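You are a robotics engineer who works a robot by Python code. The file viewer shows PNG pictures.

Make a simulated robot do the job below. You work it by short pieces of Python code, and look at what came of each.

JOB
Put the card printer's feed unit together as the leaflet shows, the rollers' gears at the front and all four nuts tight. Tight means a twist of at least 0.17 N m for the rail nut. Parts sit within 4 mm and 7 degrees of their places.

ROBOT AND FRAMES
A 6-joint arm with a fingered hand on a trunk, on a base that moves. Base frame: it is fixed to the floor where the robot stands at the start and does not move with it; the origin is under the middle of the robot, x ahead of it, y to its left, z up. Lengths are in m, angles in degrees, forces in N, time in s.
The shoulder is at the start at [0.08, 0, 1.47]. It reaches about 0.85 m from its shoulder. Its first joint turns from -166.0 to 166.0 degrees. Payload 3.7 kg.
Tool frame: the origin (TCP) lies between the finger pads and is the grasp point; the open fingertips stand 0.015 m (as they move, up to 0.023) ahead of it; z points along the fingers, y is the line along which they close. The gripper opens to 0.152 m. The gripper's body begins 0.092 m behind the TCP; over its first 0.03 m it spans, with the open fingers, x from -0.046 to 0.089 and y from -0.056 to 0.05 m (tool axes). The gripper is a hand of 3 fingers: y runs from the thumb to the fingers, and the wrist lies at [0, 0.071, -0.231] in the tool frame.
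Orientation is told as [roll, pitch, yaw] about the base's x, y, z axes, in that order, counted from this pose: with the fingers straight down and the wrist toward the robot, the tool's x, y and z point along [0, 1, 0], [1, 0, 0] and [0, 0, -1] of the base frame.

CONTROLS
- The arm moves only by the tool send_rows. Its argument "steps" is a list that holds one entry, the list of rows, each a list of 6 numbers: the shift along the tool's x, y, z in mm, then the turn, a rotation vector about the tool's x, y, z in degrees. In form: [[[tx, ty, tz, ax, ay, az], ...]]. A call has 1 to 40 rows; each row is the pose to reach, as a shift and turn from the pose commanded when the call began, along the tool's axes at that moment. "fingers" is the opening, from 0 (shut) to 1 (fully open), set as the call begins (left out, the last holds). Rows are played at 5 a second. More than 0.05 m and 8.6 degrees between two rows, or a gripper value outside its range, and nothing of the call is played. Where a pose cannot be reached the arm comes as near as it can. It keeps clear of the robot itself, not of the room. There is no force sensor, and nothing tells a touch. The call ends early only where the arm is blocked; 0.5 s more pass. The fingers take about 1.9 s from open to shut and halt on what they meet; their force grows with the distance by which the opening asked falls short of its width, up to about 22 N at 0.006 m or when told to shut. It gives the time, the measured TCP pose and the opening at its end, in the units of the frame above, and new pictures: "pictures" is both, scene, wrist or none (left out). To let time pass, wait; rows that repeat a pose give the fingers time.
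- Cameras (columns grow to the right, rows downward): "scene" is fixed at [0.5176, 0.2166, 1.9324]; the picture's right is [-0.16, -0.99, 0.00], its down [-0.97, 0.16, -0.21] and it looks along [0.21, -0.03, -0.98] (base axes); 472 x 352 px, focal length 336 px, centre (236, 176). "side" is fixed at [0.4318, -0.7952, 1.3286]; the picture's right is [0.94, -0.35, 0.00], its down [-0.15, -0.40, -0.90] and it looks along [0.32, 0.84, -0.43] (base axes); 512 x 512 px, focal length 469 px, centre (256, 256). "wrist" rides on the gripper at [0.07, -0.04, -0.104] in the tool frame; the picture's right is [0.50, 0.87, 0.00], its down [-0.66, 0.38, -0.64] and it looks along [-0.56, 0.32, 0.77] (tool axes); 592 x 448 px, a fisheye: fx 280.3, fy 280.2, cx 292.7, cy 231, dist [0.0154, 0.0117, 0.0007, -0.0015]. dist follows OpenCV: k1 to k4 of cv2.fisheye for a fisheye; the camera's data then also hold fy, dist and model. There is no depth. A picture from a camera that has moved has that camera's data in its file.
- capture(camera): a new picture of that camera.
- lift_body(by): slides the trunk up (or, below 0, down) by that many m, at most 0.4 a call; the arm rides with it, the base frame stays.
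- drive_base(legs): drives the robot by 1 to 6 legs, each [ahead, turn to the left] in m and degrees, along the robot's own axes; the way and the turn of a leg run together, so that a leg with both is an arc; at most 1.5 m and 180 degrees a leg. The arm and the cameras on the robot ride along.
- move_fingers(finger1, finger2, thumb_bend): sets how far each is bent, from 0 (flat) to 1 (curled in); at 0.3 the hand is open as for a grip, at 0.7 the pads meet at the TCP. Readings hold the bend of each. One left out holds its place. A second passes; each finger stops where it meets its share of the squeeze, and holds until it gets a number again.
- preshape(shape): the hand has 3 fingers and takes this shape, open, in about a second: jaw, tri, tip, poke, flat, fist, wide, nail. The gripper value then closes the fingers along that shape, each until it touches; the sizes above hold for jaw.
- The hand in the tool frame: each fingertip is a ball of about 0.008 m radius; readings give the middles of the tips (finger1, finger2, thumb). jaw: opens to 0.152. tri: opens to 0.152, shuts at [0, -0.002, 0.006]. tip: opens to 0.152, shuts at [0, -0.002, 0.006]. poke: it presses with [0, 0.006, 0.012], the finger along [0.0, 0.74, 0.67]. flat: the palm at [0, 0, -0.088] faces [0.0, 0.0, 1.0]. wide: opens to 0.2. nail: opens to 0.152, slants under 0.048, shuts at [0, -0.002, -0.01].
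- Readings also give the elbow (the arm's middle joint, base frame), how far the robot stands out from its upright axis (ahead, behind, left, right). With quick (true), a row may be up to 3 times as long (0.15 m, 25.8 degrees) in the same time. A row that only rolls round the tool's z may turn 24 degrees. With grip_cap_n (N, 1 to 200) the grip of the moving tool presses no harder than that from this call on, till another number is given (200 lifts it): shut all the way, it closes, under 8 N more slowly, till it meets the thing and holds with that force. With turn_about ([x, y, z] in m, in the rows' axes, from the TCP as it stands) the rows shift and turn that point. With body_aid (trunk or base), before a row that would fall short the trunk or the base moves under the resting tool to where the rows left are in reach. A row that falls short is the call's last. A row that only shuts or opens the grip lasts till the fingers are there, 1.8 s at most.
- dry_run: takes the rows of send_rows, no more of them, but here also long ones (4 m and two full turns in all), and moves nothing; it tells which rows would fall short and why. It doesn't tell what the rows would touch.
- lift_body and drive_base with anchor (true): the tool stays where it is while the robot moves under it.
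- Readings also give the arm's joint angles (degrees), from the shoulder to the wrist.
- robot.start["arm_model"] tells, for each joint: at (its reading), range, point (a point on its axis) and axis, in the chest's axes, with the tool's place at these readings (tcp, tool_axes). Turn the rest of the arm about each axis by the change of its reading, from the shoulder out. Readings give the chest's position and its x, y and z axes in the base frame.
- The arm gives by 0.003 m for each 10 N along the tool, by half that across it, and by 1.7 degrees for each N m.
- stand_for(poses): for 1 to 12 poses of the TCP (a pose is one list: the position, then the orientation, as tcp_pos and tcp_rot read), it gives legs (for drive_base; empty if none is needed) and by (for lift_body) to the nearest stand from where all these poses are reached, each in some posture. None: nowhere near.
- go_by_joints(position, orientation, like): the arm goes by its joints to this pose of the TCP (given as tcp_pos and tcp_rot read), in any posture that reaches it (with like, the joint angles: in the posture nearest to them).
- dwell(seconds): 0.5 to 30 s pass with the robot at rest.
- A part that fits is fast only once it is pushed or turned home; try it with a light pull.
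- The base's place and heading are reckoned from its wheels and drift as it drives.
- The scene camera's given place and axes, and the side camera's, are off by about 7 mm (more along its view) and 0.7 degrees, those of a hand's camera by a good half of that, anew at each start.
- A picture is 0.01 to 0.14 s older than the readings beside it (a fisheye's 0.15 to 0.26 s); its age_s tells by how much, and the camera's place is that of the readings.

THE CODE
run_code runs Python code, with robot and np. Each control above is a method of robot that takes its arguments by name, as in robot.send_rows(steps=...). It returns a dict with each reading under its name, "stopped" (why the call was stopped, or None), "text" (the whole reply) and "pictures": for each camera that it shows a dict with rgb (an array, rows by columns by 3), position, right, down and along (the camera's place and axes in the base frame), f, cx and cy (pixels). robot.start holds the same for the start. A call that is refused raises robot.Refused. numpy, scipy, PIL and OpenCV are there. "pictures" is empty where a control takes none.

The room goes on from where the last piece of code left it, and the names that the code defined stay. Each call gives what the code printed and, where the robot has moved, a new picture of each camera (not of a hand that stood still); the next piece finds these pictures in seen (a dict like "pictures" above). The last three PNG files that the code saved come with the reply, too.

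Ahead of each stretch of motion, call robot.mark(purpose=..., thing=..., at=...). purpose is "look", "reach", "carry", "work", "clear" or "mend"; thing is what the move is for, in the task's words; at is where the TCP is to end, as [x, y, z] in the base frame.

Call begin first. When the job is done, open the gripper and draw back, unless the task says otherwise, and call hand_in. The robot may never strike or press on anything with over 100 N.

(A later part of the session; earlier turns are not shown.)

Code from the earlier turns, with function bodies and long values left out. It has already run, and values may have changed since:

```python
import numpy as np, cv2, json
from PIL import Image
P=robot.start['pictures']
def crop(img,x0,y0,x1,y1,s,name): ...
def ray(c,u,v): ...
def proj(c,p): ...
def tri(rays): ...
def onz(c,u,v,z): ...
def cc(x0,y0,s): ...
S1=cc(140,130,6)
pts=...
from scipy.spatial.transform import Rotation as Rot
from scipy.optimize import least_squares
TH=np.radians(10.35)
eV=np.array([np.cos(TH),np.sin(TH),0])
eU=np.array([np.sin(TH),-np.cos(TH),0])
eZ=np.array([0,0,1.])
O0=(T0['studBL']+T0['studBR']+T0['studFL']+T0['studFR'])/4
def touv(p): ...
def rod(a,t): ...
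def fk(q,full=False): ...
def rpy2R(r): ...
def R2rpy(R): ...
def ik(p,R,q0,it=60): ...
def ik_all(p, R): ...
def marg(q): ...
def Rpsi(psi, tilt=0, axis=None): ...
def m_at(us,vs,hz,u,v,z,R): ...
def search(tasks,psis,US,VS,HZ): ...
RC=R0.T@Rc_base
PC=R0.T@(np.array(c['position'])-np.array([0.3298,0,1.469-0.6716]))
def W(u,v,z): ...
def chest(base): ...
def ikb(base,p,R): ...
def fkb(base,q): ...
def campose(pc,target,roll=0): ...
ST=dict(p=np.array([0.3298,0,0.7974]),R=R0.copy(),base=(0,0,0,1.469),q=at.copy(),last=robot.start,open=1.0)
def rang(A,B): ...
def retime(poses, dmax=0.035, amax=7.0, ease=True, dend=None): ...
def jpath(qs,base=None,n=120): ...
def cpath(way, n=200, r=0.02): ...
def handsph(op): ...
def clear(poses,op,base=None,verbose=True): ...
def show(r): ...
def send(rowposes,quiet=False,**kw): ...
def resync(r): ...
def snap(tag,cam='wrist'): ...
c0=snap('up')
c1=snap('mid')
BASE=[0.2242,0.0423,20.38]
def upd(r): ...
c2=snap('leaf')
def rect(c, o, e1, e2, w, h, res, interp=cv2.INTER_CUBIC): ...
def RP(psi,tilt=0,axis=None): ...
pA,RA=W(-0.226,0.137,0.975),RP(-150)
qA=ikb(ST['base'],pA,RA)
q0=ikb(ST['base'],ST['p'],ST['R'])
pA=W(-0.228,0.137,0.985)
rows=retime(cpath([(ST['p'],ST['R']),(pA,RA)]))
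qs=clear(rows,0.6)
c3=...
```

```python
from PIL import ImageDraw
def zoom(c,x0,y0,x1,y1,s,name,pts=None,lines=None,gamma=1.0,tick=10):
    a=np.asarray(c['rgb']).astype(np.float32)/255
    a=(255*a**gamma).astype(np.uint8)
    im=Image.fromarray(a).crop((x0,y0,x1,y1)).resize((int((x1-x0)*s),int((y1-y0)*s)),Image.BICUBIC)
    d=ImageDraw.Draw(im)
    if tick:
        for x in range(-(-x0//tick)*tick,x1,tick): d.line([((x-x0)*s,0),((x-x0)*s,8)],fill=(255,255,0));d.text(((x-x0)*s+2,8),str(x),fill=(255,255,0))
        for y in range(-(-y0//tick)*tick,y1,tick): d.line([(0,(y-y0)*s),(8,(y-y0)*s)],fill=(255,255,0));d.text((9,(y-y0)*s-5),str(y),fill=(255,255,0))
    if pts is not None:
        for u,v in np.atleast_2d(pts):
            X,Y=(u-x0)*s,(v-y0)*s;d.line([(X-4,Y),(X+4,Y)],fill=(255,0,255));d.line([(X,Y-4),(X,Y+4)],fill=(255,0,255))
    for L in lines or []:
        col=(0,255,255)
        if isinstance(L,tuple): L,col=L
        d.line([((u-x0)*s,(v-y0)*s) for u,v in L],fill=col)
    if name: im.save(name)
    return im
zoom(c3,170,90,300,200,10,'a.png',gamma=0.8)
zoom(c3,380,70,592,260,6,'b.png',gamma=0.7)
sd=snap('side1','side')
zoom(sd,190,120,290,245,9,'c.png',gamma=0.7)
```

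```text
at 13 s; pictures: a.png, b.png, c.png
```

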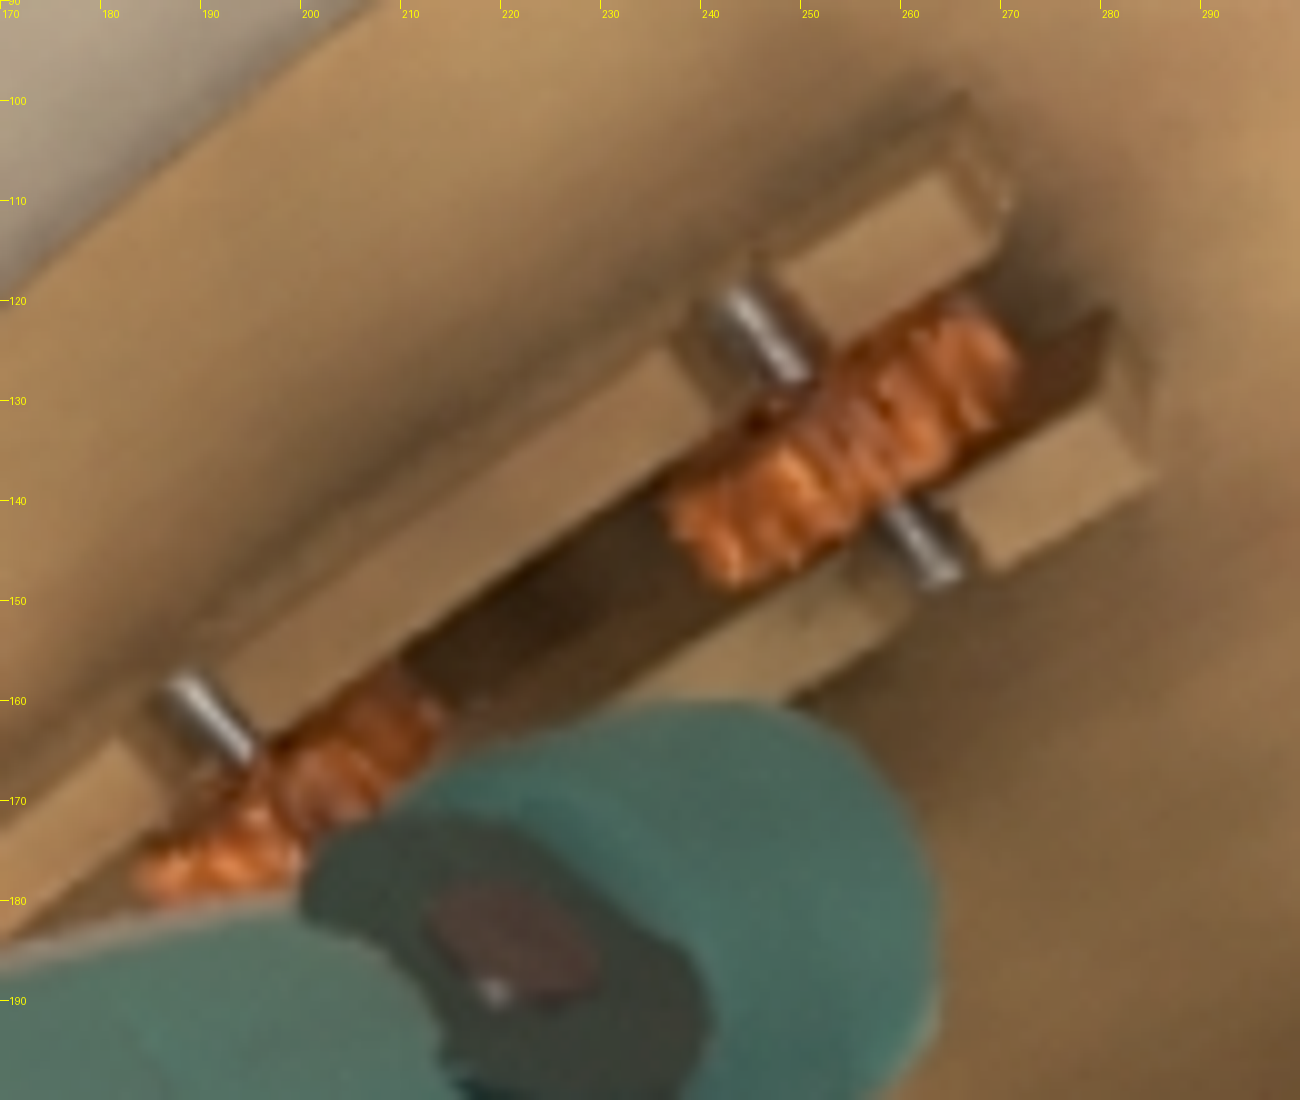

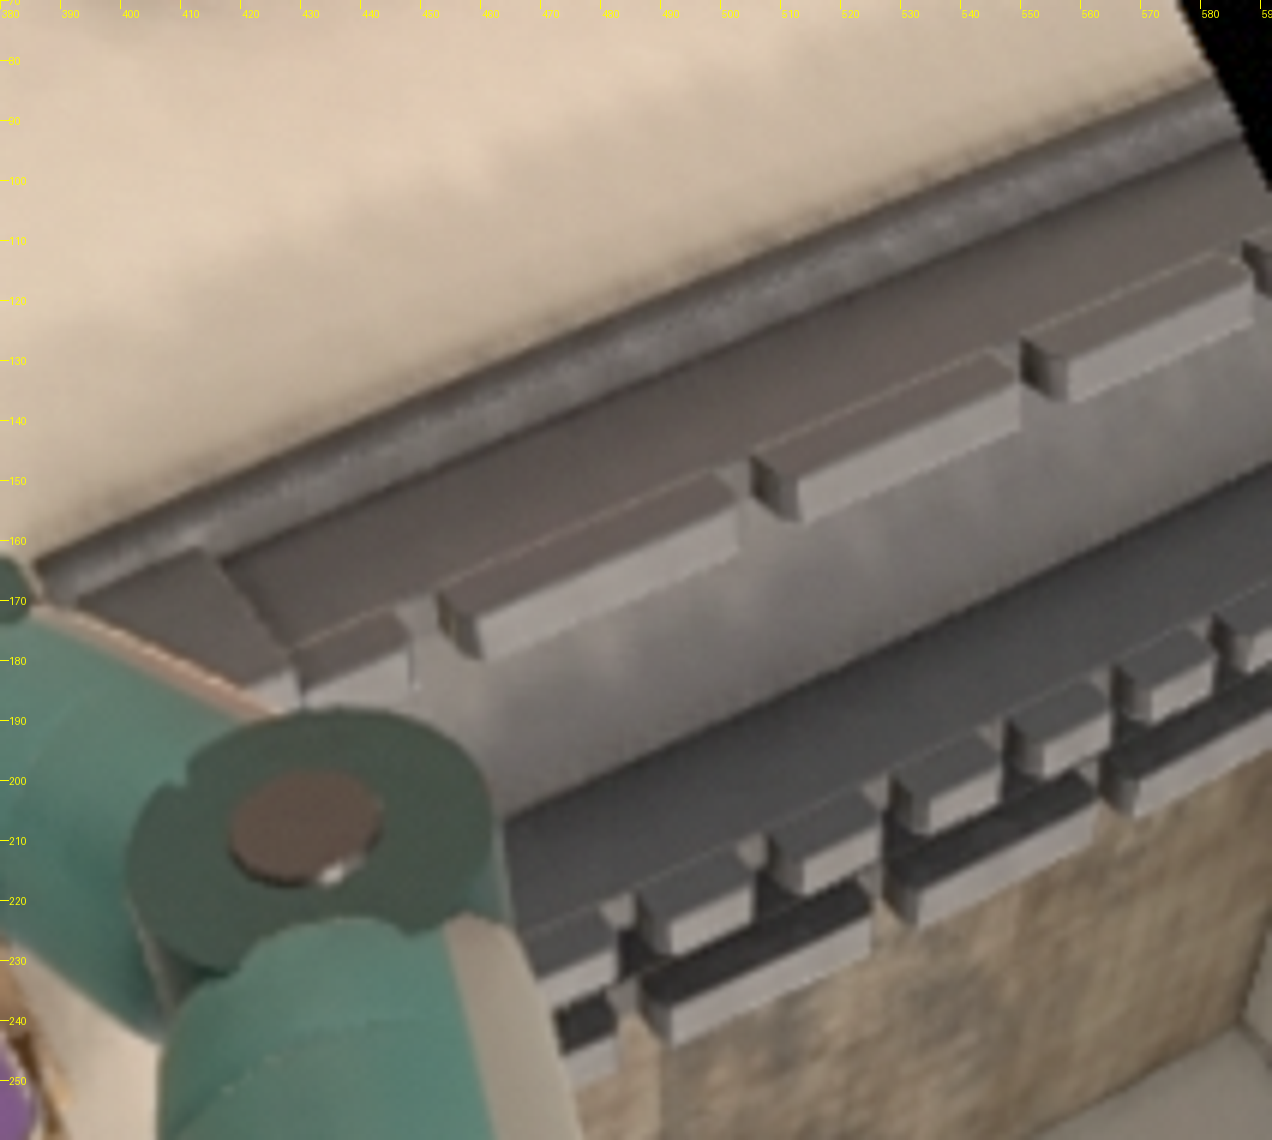

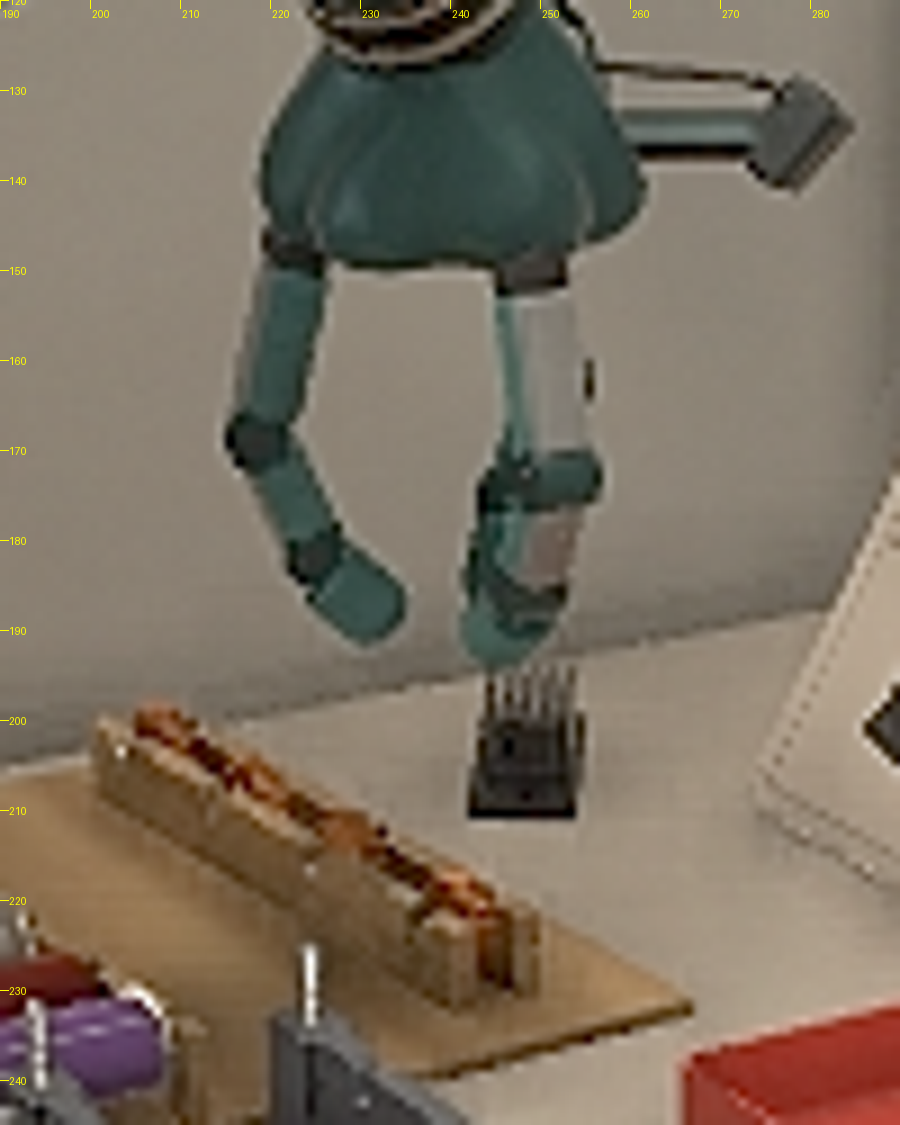

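```python
def Rcam(c): 
    M=np.array([c['right'],c['down'],c['along']]).T;U,S_,Vt=np.linalg.svd(M);return U@Vt
U_,S_,Vt_=np.linalg.svd(RC);RC=U_@Vt_
for c in (c0,c1,c2,c3):
    dR=Rot.from_matrix(Rcam(c)@(c['cR']@RC).T).as_rotvec()
    print(c['tag'],(np.array(c['position'])-c['cp']-c['cR']@PC)*1000,np.degrees(dR),'| read',(np.array(c['last']['tcp_pos'])-c['cp'])*1000,np.degrees(Rot.from_matrix(rpy2R(c['last']['tcp_rot'])@c['cR'].T).as_rotvec()))
for i in range(3):
    x=robot.capture(camera='wrist')['pictures']['wrist'];print(x['position'],x['right'],np.abs(x['rgb'].astype(int)-c3['rgb']).mean())
zoom(P['side'],175,215,315,335,9,'a.png',gamma=0.65)
zoom(c1,180,222,320,345,9,'b.png',gamma=0.8)
zoom(c1,320,222,460,345,9,'c.png',gamma=0.8)
```

```text
up [-0.7156 -1.3585  0.0136] [ 0.2098 -0.0987  0.0208] | read [ 0.3855 -1.1336  1.6623] [ 0.1895 -0.0198 -0.1557]
mid [-1.2479 -1.9039 -1.0864] [ 0.0663 -0.0487 -0.0191] | read [-1.6363 -2.3434  0.6623] [ 0.0772 -0.0332 -0.1802]
leaf [-0.9617 -0.0714  1.0036] [ 0.265  -0.13   -0.2615] | read [-0.3792  0.1354  2.2313] [ 0.2879 -0.0442 -0.4675]
idl_high [-0.0796 -0.6214  0.207 ] [ 0.1568 -0.0463 -0.1056] | read [-0.5185 -0.8032 -0.1   ] [ 0.1409 -0.0116 -0.1499]
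[0.873  0.2082 1.0892] [-0.3386 -0.9409 -0.0026] 13.820166706885457
[0.873  0.2082 1.0892] [-0.3386 -0.9409 -0.0026] 6.70916410271879
[0.873  0.2082 1.0892] [-0.3386 -0.9409 -0.0026] 24.874227045125483
at 13 s; pictures: a.png, b.png, c.png
```

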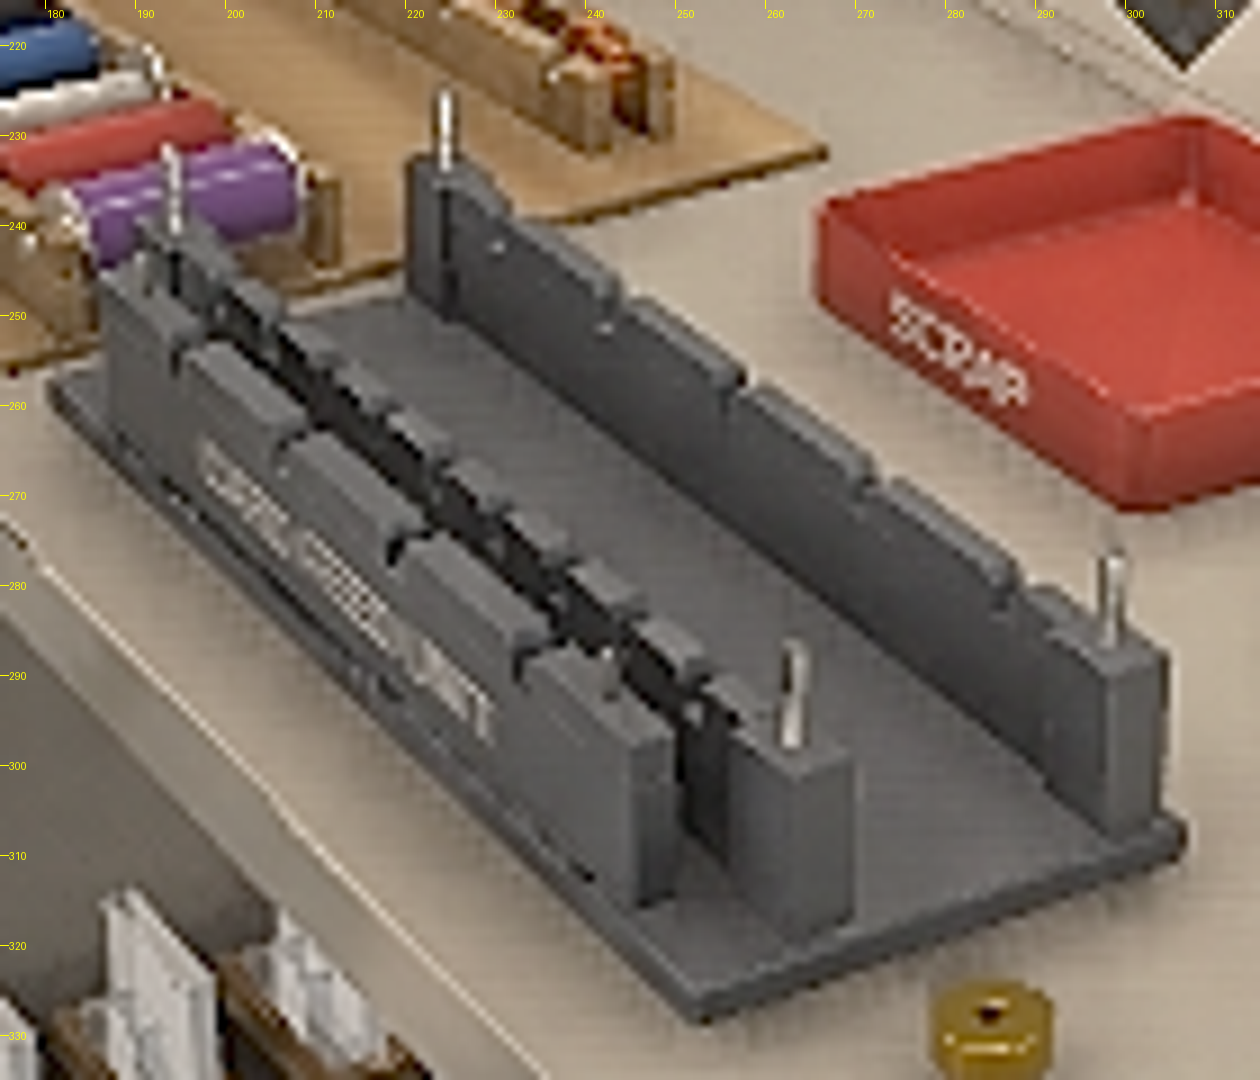

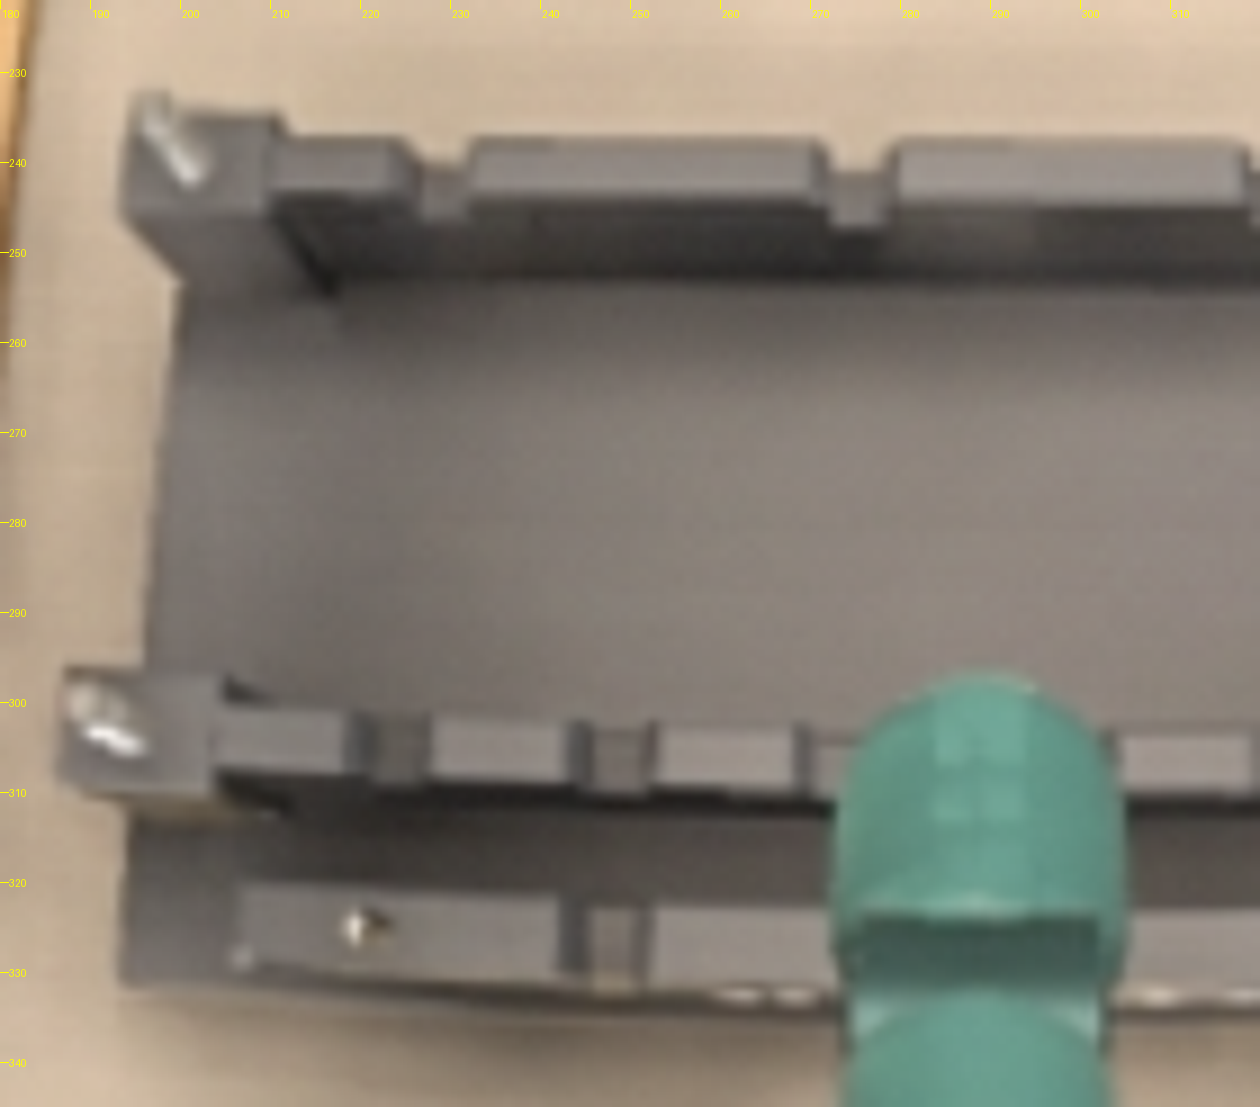

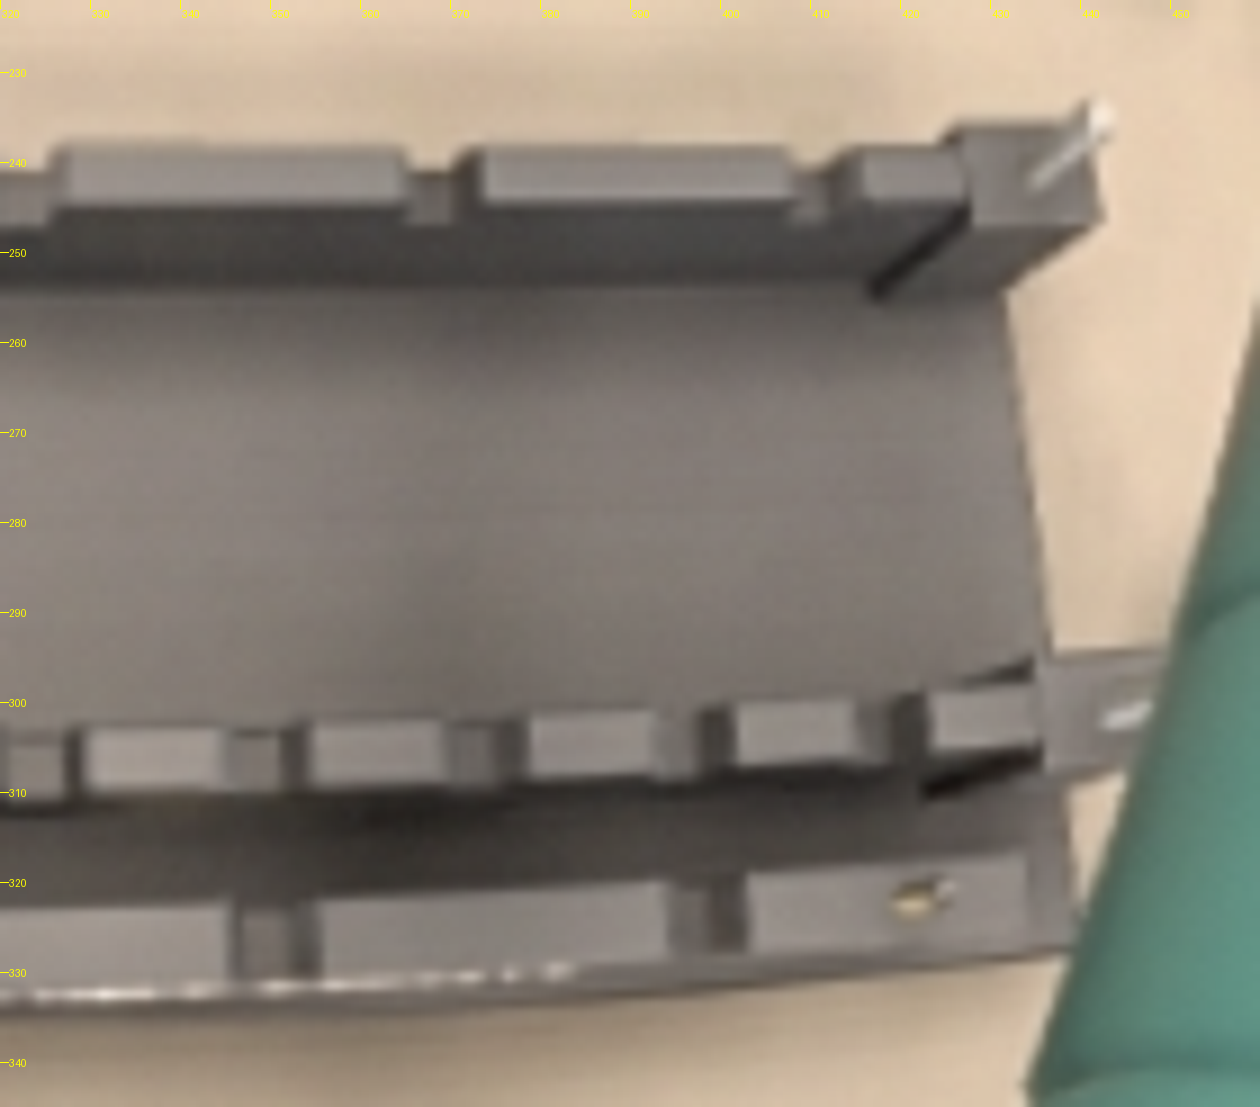

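```python
PAR=dict(cu=0.,cv=0.,cth=0.,z0=0.876,p=0.056,hw=0.046,bw=0.0365,t=0.007,wt=0.010,wb=0.006,nd=0.009,bo1=-0.053,bo2=-0.062,ao=0.128,sx=0.14,hs=0.068,pa=0.009,pb=0.007,la=0.154,lb0=-0.067,lb1=0.05,hp=0.007)
def CH(g,a,b,h):
    th=TH+np.radians(g['cth']);ev=np.array([np.cos(th),np.sin(th),0]);eu=np.array([np.sin(th),-np.cos(th),0])
    o=O0+g['cu']*eU+g['cv']*eV;o[2]=g['z0']
    return o+np.multiply.outer(a,eu)+np.multiply.outer(b,ev)+np.multiply.outer(h,eZ)
def seg(wall,k0,k1,corner):
    def f(g):
        a=(k0*g['p']/2+g['wt']/2 if k0 is not None else -g['ao']) if corner[0]=='L' else (k1*g['p']/2-g['wt']/2 if k1 is not None else g['ao'])
        b={'b':(g['bw']+g['t']/2,g['bw']-g['t']/2),'i':(-g['bw']+g['t']/2,-g['bw']-g['t']/2),'o':(g['bo1'],g['bo2'])}[wall][corner[1]=='F']
        return CH(g,a,b,g['hw'])
    return f
def stud(sa,sb,top): return lambda g:CH(g,sa*g['sx'],sb*g['bw'],g['hs'] if top else g['hw'])
OBS=[]
def addseg(cn,cv_,wall,k0,k1,*px):
    for co,q in zip(('LB','LF','RB','RF'),px): OBS.append((cn,seg(wall,k0,k1,co),cv_(*q),0.35))
b_=cc(180,222,9);c_=cc(320,222,9);s_=cc(175,215,9);w_=cc(380,70,6)
addseg('c1',b_,'b',-4,-2,(470,138),(470,195),(812,138),(812,198));addseg('c1',b_,'b',-2,0,(898,139),(898,203),(1240,139),(1243,205))
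addseg('c1',c_,'b',0,2,(68,144),(66,206),(403,146),(405,205));addseg('c1',c_,'b',2,4,(484,148),(482,202),(788,147),(791,201))
addseg('c1',b_,'i',-4,-3,(433,716),(431,779),(567,720),(565,785));addseg('c1',b_,'i',-3,-2,(657,722),(656,788),(794,725),(794,792))
addseg('c1',c_,'i',0,1,(86,727),(86,792),(222,724),(224,790));addseg('c1',c_,'i',1,2,(311,721),(311,787),(443,718),(446,782));addseg('c1',c_,'i',2,3,(527,713),(530,776),(652,708),(656,771));addseg('c1',c_,'i',3,4,(736,703),(739,764),(852,697),(856,757))
addseg('c1',b_,'o',None,-3,(241,884),(238,960),(562,898),(559,975));addseg('c1',c_,'o',1,3,(318,900),(321,980),(666,881),(669,958));addseg('c1',c_,'o',3,None,(747,873),(750,950),(1026,853),(1030,926))
addseg('c3',w_,'b',-4,-2,(468,621),(483,659),(737,507),(738,545));addseg('c3',w_,'b',-2,0,(786,483),(801,522),(1018,387),(1019,424));addseg('c3',w_,'b',0,2,(1058,368),(1068,403),(1249,285),(1252,321))
addseg('c3',w_,'i',-3,-2,(665,926),(672,957),(752,885),(753,917));addseg('c3',w_,'i',-2,-1,(797,864),(804,894),(878,825),(878,857));addseg('c3',w_,'i',-1,0,(921,805),(928,836),(1000,769),(1000,800));addseg('c3',w_,'i',0,1,(1040,750),(1046,780),(1110,716),(1110,746))
addseg('c3',w_,'o',-3,-1,(665,1010),(672,1044),(870,915),(870,948));addseg('c3',w_,'o',-1,1,(912,895),(918,927),(1094,808),(1093,840))
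for cn,cv_,sa,sb,t_,bs in [('c1',b_,-1,1,(153,115),(193,178)),('c1',b_,-1,-1,(85,703),(135,748)),('c1',c_,1,1,(1100,117),(1037,183)),('side',s_,-1,1,(445,92),(445,168)),('side',s_,-1,-1,(171,149),(175,233)),('side',s_,1,1,(1114,555),(1112,645)),('side',s_,1,-1,(795,645),(793,746))]:
    OBS.append((cn,stud(sa,sb,1),cv_(*t_),0.7));OBS.append((cn,stud(sa,sb,0),cv_(*bs),0.7))
for k,(sa,sb) in dict(studBL=(-1,1),studFL=(-1,-1),studBR=(1,1),studFR=(1,-1)).items(): OBS.append(('scene',stud(sa,sb,1),pts[k][0],0.8))
pl=lambda sa,bk,top:(lambda g:CH(g,sa*g['la'],g['lb1'] if bk else g['lb0'],g['hp'] if top else 0))
OBS+=[('c1',pl(-1,0,1),b_(119,985),.5),('side',pl(1,0,1),s_(703,997),.5),('side',pl(1,0,0),s_(703,1025),.5),('side',pl(1,1,1),s_(1187,825),.5),('side',pl(1,1,0),s_(1185,855),.5),('side',pl(-1,0,1),s_(45,385),.5),
 ('scene',pl(1,0,1),S1(1268,294),.6),('scene',pl(-1,0,1),S1(720,490),.6),('side',seg('o',3,None,'RF'),s_(635,747),.5),('side',seg('o',3,None,'RB'),s_(675,732),.5),
 ('side',lambda g:CH(g,g['sx']+g['pa'],-g['bw']-g['pb'],g['hw']),s_(797,775),.5),('side',lambda g:CH(g,g['sx']+g['pa'],-g['bw']+g['pb'],g['hw']),s_(855,757),.5),
 ('c1',lambda g:CH(g,-g['sx']-g['pa'],-g['bw']+g['pb'],g['hw']),b_(64,666),.5),('c1',lambda g:CH(g,-g['sx']-g['pa'],g['bw']-g['pb'],g['hw']),b_(120,212),.5),('c1',lambda g:CH(g,g['sx']+g['pa'],g['bw']-g['pb'],g['hw']),c_(1105,222),.5)]
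FREE={}
def addfree(name,obs,sig=0.6):
    FREE[name]=tri([ray(CAM[cn],*uv) for cn,uv in obs])[0]
    for cn,uv in obs: OBS.append((cn,name,uv,sig))
CAM=dict(scene=P['scene'],side=P['side'],c1=c1,c2=c2,c3=c3)
a3=cc(170,90,10);k1=cc(100,155,6);s2=cc(190,120,9);f24=cc(0,0,2.4)
addfree('boardBR',[('c3',f24(652,109)),('c1',k1(556,45)),('side',s2(692,1003)),('scene',S1(492,85))])
addfree('irF_B',[('c3',a3(1102,408)),('c1',k1(388,178)),('side',s2(474,925))])
addfree('irF_F',[('c3',a3(1152,470)),('c1',k1(383,205)),('side',s2(452,930))])
addfree('irB_B',[('c3',a3(940,170)),('side',s2(540,908))],1)
addfree('irB_F',[('c3',a3(995,240)),('side',s2(517,915))],1)
addfree('axF',[('c3',a3(945,582)),('c1',k1(320,225))])
for k in ('nutA','nutB','r1n','r1f','r2n','r2f','cvn','cvf','leafTR'): addfree(k,[('scene',pts[k][0]),('side',pts[k][1])],0.5)
addfree('nutD',[('scene',pts['nutD'][0]),('side',pts['nutD'][1]),('c1',f24(872,391))],0.5)
addfree('nutC',[('scene',pts['nutC'][0]),('side',pts['nutC'][1]),('c1',f24(1311,694))],0.6)
OBS+=[('c1','r1n',f24(1074,498),.6),('c1','r1f',f24(981,206),.8),('c2','leafTR',(474.5,85),1.0)]
def corr(c,d,he=None):
    R=Rcam(c);p=np.array(c['position'],float)
    if he is not None:
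        Rt=R@RC.T;pt_=p-Rt@PC
        Rt2=Rot.from_rotvec(np.radians(d[3:])).as_matrix()@Rt;pt2=pt_+d[:3]
        p=pt2+Rt2@(PC+he[:3]);R=Rt2@Rot.from_rotvec(np.radians(he[3:])).as_matrix()@RC
    else:
        p=p+d[:3];R=Rot.from_rotvec(np.radians(d[3:])).as_matrix()@R
    o=dict(c);o.update(position=p,right=R[:,0],down=R[:,1],along=R[:,2]);return o
def runBA(pnames):
    cn=list(CAM);fn=list(FREE)
    x0=np.r_[np.zeros(6),np.zeros(6*len(cn)),[PAR[k] for k in pnames],np.ravel([FREE[k] for k in fn])]
    def un(x):
        he=x[:6];cs={k:corr(CAM[k],x[6+6*i:12+6*i],he if CAM[k].get('model') else None) for i,k in enumerate(cn)}
        j=6+6*len(cn);g=dict(PAR);g.update(zip(pnames,x[j:j+len(pnames)]));fr=dict(zip(fn,x[j+len(pnames):].reshape(-1,3)))
        return he,cs,g,fr
    def res(x):
        he,cs,g,fr=un(x);r=[he/np.r_[[0.003]*3,[0.35]*3]]
        for i,k in enumerate(cn): r.append(x[6+6*i:12+6*i]/(np.r_[[0.0006]*3,[0.12]*3] if CAM[k].get('model') else np.r_[[0.009]*3,[0.7]*3]))
        for k,f,uv,s in OBS: r.append((proj(cs[k],fr[f] if isinstance(f,str) else f(g))[0]-uv)/s)
        return np.concatenate(r)
    o=least_squares(res,x0,loss='soft_l1',f_scale=2,x_scale='jac');return o,un(o.x)
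o,(HE,CS,G,FR)=runBA(['cu','cv','cth','z0','p','hw','bw','t','wt','bo1','bo2','ao','sx','hs','pa','pb','la','lb0','lb1','hp'])
print('rms',np.sqrt(np.mean(o.fun**2)),'HE',HE);print(o.x[6:36].reshape(-1,6));print({k:round(float(v),4) for k,v in G.items()})
for k,v in FR.items(): print(k,touv(v))
sd_=np.sqrt(np.diag(np.linalg.inv(o.jac.T@o.jac)));print(sd_[:6],sd_[36:42])
```

```text
rms 0.8747092499131784 HE [-0.0042  0.0052  0.0023  0.2677 -0.1334 -0.2738]
[[-0.0095  0.0029  0.015   1.0727 -0.2528 -0.3718]
 [-0.0065 -0.0158 -0.0025 -0.2225  0.1132 -0.625 ]
 [ 0.0003  0.0002  0.      0.0168 -0.0366 -0.0639]
 [-0.0001 -0.0001 -0.0002  0.0251  0.0296 -0.0158]
 [-0.0002 -0.0001  0.0002  0.1069 -0.0323  0.1021]]
{'cu': -0.0098, 'cv': 0.0081, 'cth': -0.3402, 'z0': 0.8532, 'p': 0.0562, 'hw': 0.0468, 'bw': 0.0382, 't': 0.0077, 'wt': 0.0109, 'wb': 0.006, 'nd': 0.009, 'bo1': -0.0565, 'bo2': -0.0659, 'ao': 0.1301, 'sx': 0.1453, 'hs': 0.0674, 'pa': 0.0107, 'pb': 0.0073, 'la': 0.1599, 'lb0': -0.0692, 'lb1': 0.0488, 'hp': 0.0065}
boardBR [-0.2086  0.2003 -0.0239]
irF_B [-0.2341  0.1414  0.0042]
irF_F [-0.2338  0.1346  0.0033]
irB_B [-0.2347  0.1639  0.0043]
irB_F [-0.2344  0.1569  0.0035]
axF [-0.2546  0.1329 -0.0025]
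nutA [ 0.1863 -0.0186 -0.0143]
nutB [ 0.2815 -0.0388 -0.0141]
r1n [ 0.1964  0.1162 -0.018 ]
r1f [ 0.1996  0.4076 -0.0196]
r2n [ 0.2788  0.0156 -0.0185]
r2f [ 0.3947  0.2836 -0.0189]
cvn [ 0.2458  0.0339 -0.0152]
cvf [ 0.2468  0.2589 -0.0151]
leafTR [0.0828 0.4445 0.2385]
nutD [ 0.065   0.1903 -0.0148]
nutC [ 0.3759 -0.029  -0.0153]
[0.0025 0.0026 0.0016 0.1483 0.1444 0.1651] [0.0034 0.0013 0.1869 0.0021 0.0002 0.001 ]
at 13 s; pictures: none, as the robot has not moved
```

```python
SEEN=[]
def keep(tag):
    for k in ('scene','side'):
        c=dict(robot.capture(camera=k)['pictures'][k]);c.update(tag=tag,cam=k,cp=ST['p'].copy(),cR=ST['R'].copy(),last={a:b for a,b in ST['last'].items() if a!='pictures'});SEEN.append(c)
    return SEEN[-2],SEEN[-1]
sc3,sd3=keep('idl_high')
def toolcam(c,he=np.zeros(6)):
    R=Rot.from_rotvec(np.radians(he[3:])).as_matrix()@RC;o=dict(c);o.update(position=PC+he[:3],right=R[:,0],down=R[:,1],along=R[:,2]);return o
def ballsil(c,p,r,n=40):
    d=p-c['position'];L=np.linalg.norm(d);d=d/L;a=np.cross(d,[0.3,0.5,0.8]);a/=np.linalg.norm(a);b=np.cross(d,a)
    t=np.linspace(0,2*np.pi,n);rr=r*np.sqrt(1-(r/L)**2)
    return proj(c,p-d*r*r/L+rr*(np.outer(np.cos(t),a)+np.outer(np.sin(t),b)))
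def tipsil(c,he,col): 
    return [(ballsil(toolcam(c,he),np.array(t),0.008),col) for t in c['last']['fingertips']]
zoom(c3,190,140,390,300,6,'a.png',lines=tipsil(c3,np.zeros(6),(255,0,0))+tipsil(c3,HE,(255,255,0)),gamma=0.8)
ims=[zoom(c2,x,y,x+80,y+80,6,None,lines=tipsil(c2,np.zeros(6),(255,0,0))+tipsil(c2,HE,(255,255,0)),gamma=0.8) for x,y in [(70,90),(248,280),(428,90)]]
def hcat(ims,name):
    o=Image.new('RGB',(sum(i.width for i in ims),max(i.height for i in ims)));x=0
    for i in ims:o.paste(i,(x,0));x+=i.width
    o.save(name)
hcat(ims,'b.png')
tipsW=[ST['p']+ST['R']@np.array(t) for t in c3['last']['fingertips']]
zoom(sd3,205,155,270,205,14,'c.png',lines=[(ballsil(P['side'],t,0.008),(255,0,0)) for t in tipsW]+[(ballsil(CS['side'],t,0.008),(255,255,0)) for t in tipsW],gamma=0.7)
```

```text
at 13 s; pictures: a.png, b.png, c.png
```

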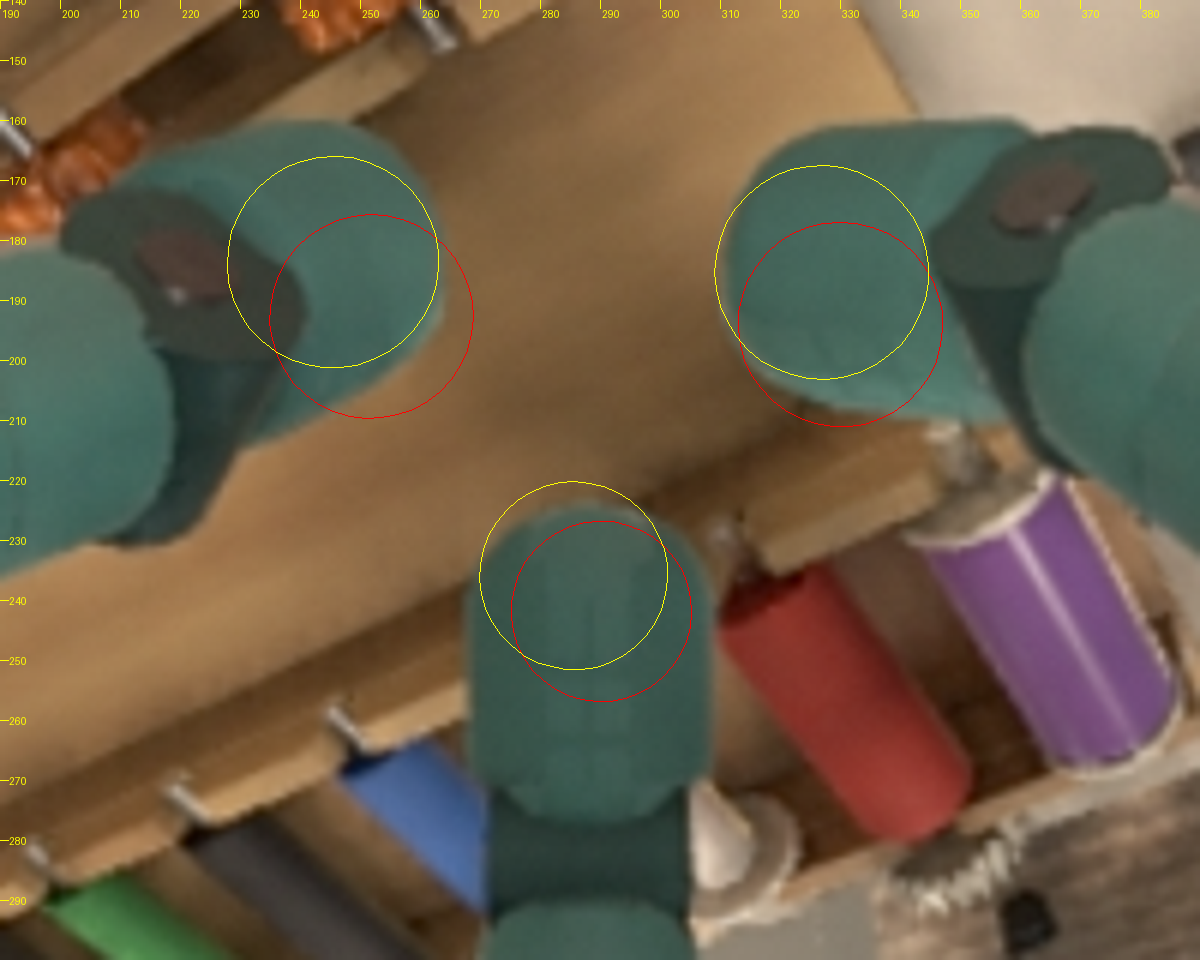

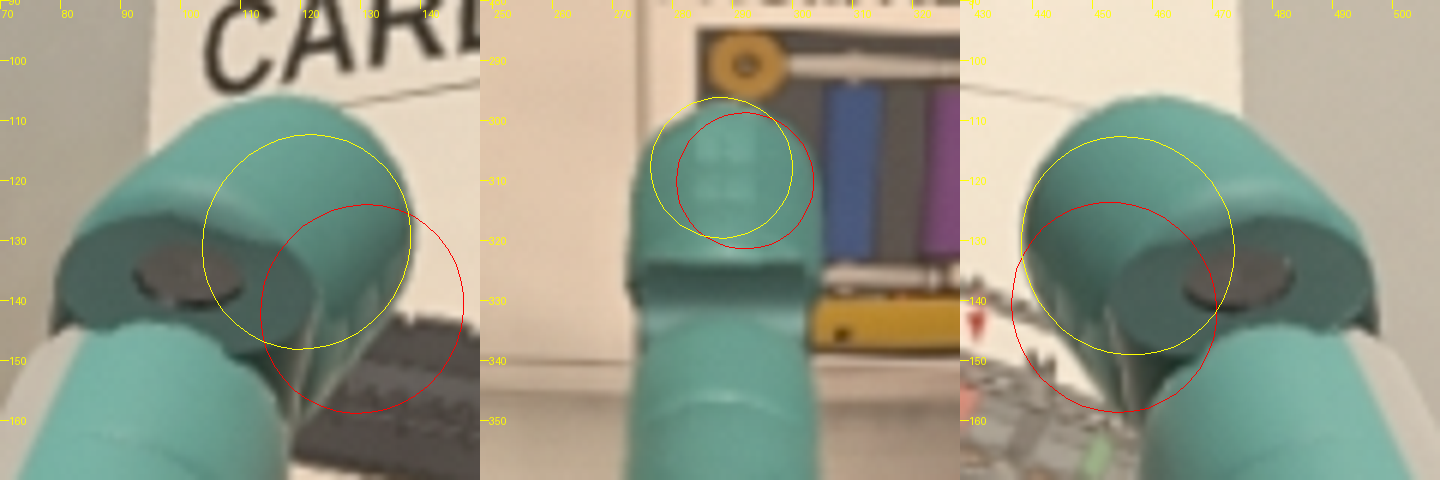

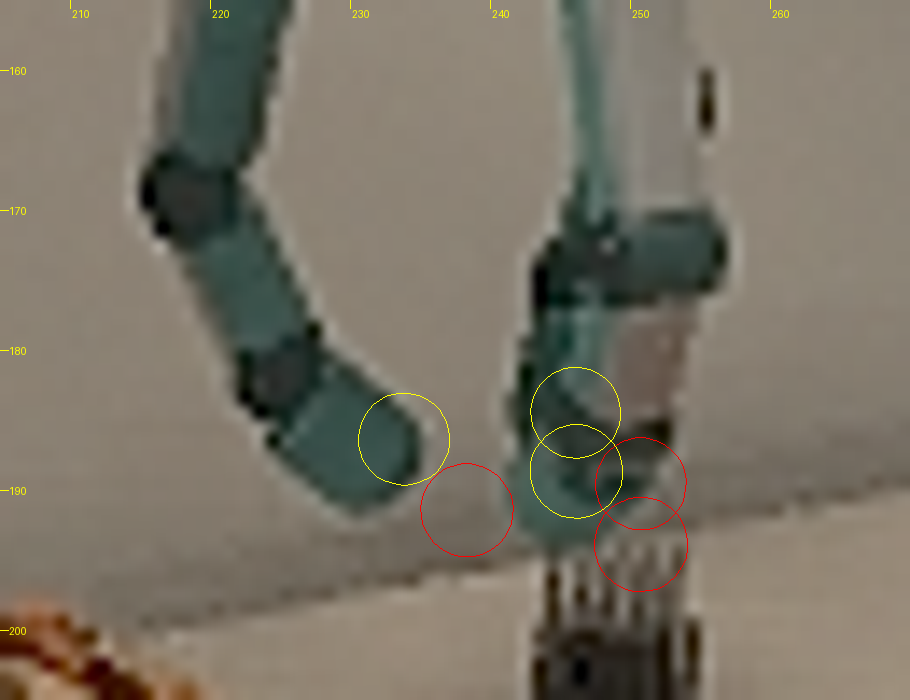

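```python
from scipy.ndimage import map_coordinates, gaussian_filter
FA=np.radians([30,150,-90]);FE=np.stack([np.cos(FA),np.sin(FA),0*FA],1);FT=np.stack([-np.sin(FA),np.cos(FA),0*FA],1)
def teal(c):
    a=np.asarray(c['rgb']).astype(float);return (a[...,1]-a[...,0])/(a.mean(-1)+20)
def radial_edges(c,cen,angs,r0,r1):
    T=teal(c);out=[];rs=np.arange(r0,r1,0.1)
    for a in np.radians(angs):
        v=map_coordinates(T,[cen[1]+rs*np.sin(a)-0.5,cen[0]+rs*np.cos(a)-0.5],order=1)
        # use the red/green channel edge: strongest colour gradient near the teal crossing
        k=np.argmax(v<(v[:10].mean()+v[-10:].mean())/2)
        A=np.stack([map_coordinates(np.asarray(c['rgb'])[...,ch].astype(float),[cen[1]+rs*np.sin(a)-0.5,cen[0]+rs*np.cos(a)-0.5],order=3) for ch in range(3)],1)
        g=np.linalg.norm(np.gradient(gaussian_filter(A,(3,0)),axis=0),axis=1);lo=max(k-15,0);k=lo+np.argmax(g[lo:k+15])
        out.append((cen[0]+rs[k]*np.cos(a),cen[1]+rs[k]*np.sin(a)))
    return np.array(out)
SIL=[('c3',2,radial_edges(c3,(243,183),np.arange(-100,75,12),14,32)),('c3',0,radial_edges(c3,(332,183),np.arange(105,280,12),14,32)),('c3',1,radial_edges(c3,(288,243),np.arange(-190,11,12),12,26)),
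('c1',2,radial_edges(c1,(118,126),np.arange(-130,30,12),13,30)),('c1',0,radial_edges(c1,(458,126),np.arange(150,310,12),13,30)),('c1',1,radial_edges(c1,(289,313),np.arange(-190,11,12),10,22))]
def rays_many(c,uv):
    x=(uv[:,0]-c['cx'])/c['f'];y=(uv[:,1]-c['cy'])/c.get('fy',c['f'])
    if c.get('model')=='fisheye':
        td=np.hypot(x,y);k=c['dist'];t=td.copy()
        for i in range(8): t=td/(1+k[0]*t**2+k[1]*t**4+k[2]*t**6+k[3]*t**8)
        d=np.stack([np.sin(t)*x/np.maximum(td,1e-12),np.sin(t)*y/np.maximum(td,1e-12),np.cos(t)],1)
    else: d=np.stack([x,y,np.ones_like(x)],1)
    d=d@np.array([c['right'],c['down'],c['along']]);return d/np.linalg.norm(d,axis=1,keepdims=True)
def segdist(o,D,A,B):
    a=(A-o)-D*(D@(A-o))[:,None];b=(B-o)-D*(D@(B-o))[:,None];e=b-a
    t=np.clip(-(a*e).sum(1)/np.maximum((e*e).sum(1),1e-14),0,1);return np.linalg.norm(a+e*t[:,None],axis=1)
def tipdist(c,uv,i,r,z,ang,hw_,L=0.02):
    D=rays_many(c,uv);o=np.array(c['position']);t=FE[i]*r+[0,0,z];bk=FE[i]*np.sin(np.radians(ang))-eZ*np.cos(np.radians(ang));w=FT[i]*hw_
    return np.min([segdist(o,D,t-w,t+w),segdist(o,D,t-w,t-w+bk*L),segdist(o,D,t+w,t+w+bk*L)],0)
def silres(he,y):
    rt,hw_,r3,z3,a3_,r1,z1,a1=y;r=[]
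    for cn,i,uv in SIL:
        r.append((tipdist(toolcam(CAM[cn],he),uv,i,*((r3,z3,a3_) if cn=='c3' else (r1,z1,a1)),hw_)-rt)/0.0003)
    r.append([(rt-0.008)/0.0007,(r3-0.0208)/0.0003,(z3-0.0063)/0.0004,(r1-0.0841)/0.0002,(z1-0.006)/0.0003,(a3_-47)/8,(a1-0)/15]);return np.concatenate(r)
y0=np.array([0.008,0.0025,0.0208,0.0063,47,0.0841,0.006,0])
o2=least_squares(lambda x:np.r_[silres(x[:6],x[6:]),x[:6]/np.r_[[0.004]*3,[0.35]*3]],np.r_[HE,y0],x_scale='jac',loss='soft_l1')
print(o2.x,np.sqrt(np.mean(o2.fun**2)));print(np.sqrt(np.diag(np.linalg.inv(o2.jac.T@o2.jac))))
print(o2.fun[:90].round(1))
zoom(sc3,195,100,265,185,12,'a.png',gamma=0.7)
```

```text
[-0.0054  0.0056  0.0073  0.2266 -0.3044 -0.1908  0.0102  0.0004  0.0234  0.0072 48.3678  0.084   0.0057  6.642 ] 1.4623430420104815
[0.0004 0.0005 0.0007 0.2006 0.1568 0.0789 0.0002 0.0002 0.0002 0.0006 7.3925 0.0002 0.0005 9.7925]
[ 0.2  0.6  2.4  0.6  0.3 -0.2 -1.4 -1.1 -1.3 -1.1  0.7  0.8 -0.8 -1.7 -1.3 -0.   0.6  2.1  2.5  3.  -0.2 -0.6 -0.4 -0.3 -0.1  0.6  0.6  0.3  0.3 -0.4 -2.
  0.5  0.  -0.2 -0.3  0.1 -0.  -2.5 -1.3 -0.5  0.6  0.5  1.7  1.5  1.7  4.4  1.   0.3  0.7  0.2 -0.  -0.2 -0.  -0.5 -0.3 -0.4  0.1  0.2  0.4  0.6 -0.7 -3.7
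  0.3  0.9  0.6  0.2  0.  -0.2 -0.3 -0.2 -0.1 -0.3 -0.4 -0.8 -0.5 -0.2  0.1 -1.7 -0.6  0.8  0.1 -2.1  0.7  1.9  2.  -1.8 -0.9 -0.4 -1.   2. ]
at 13 s; pictures: a.png
```

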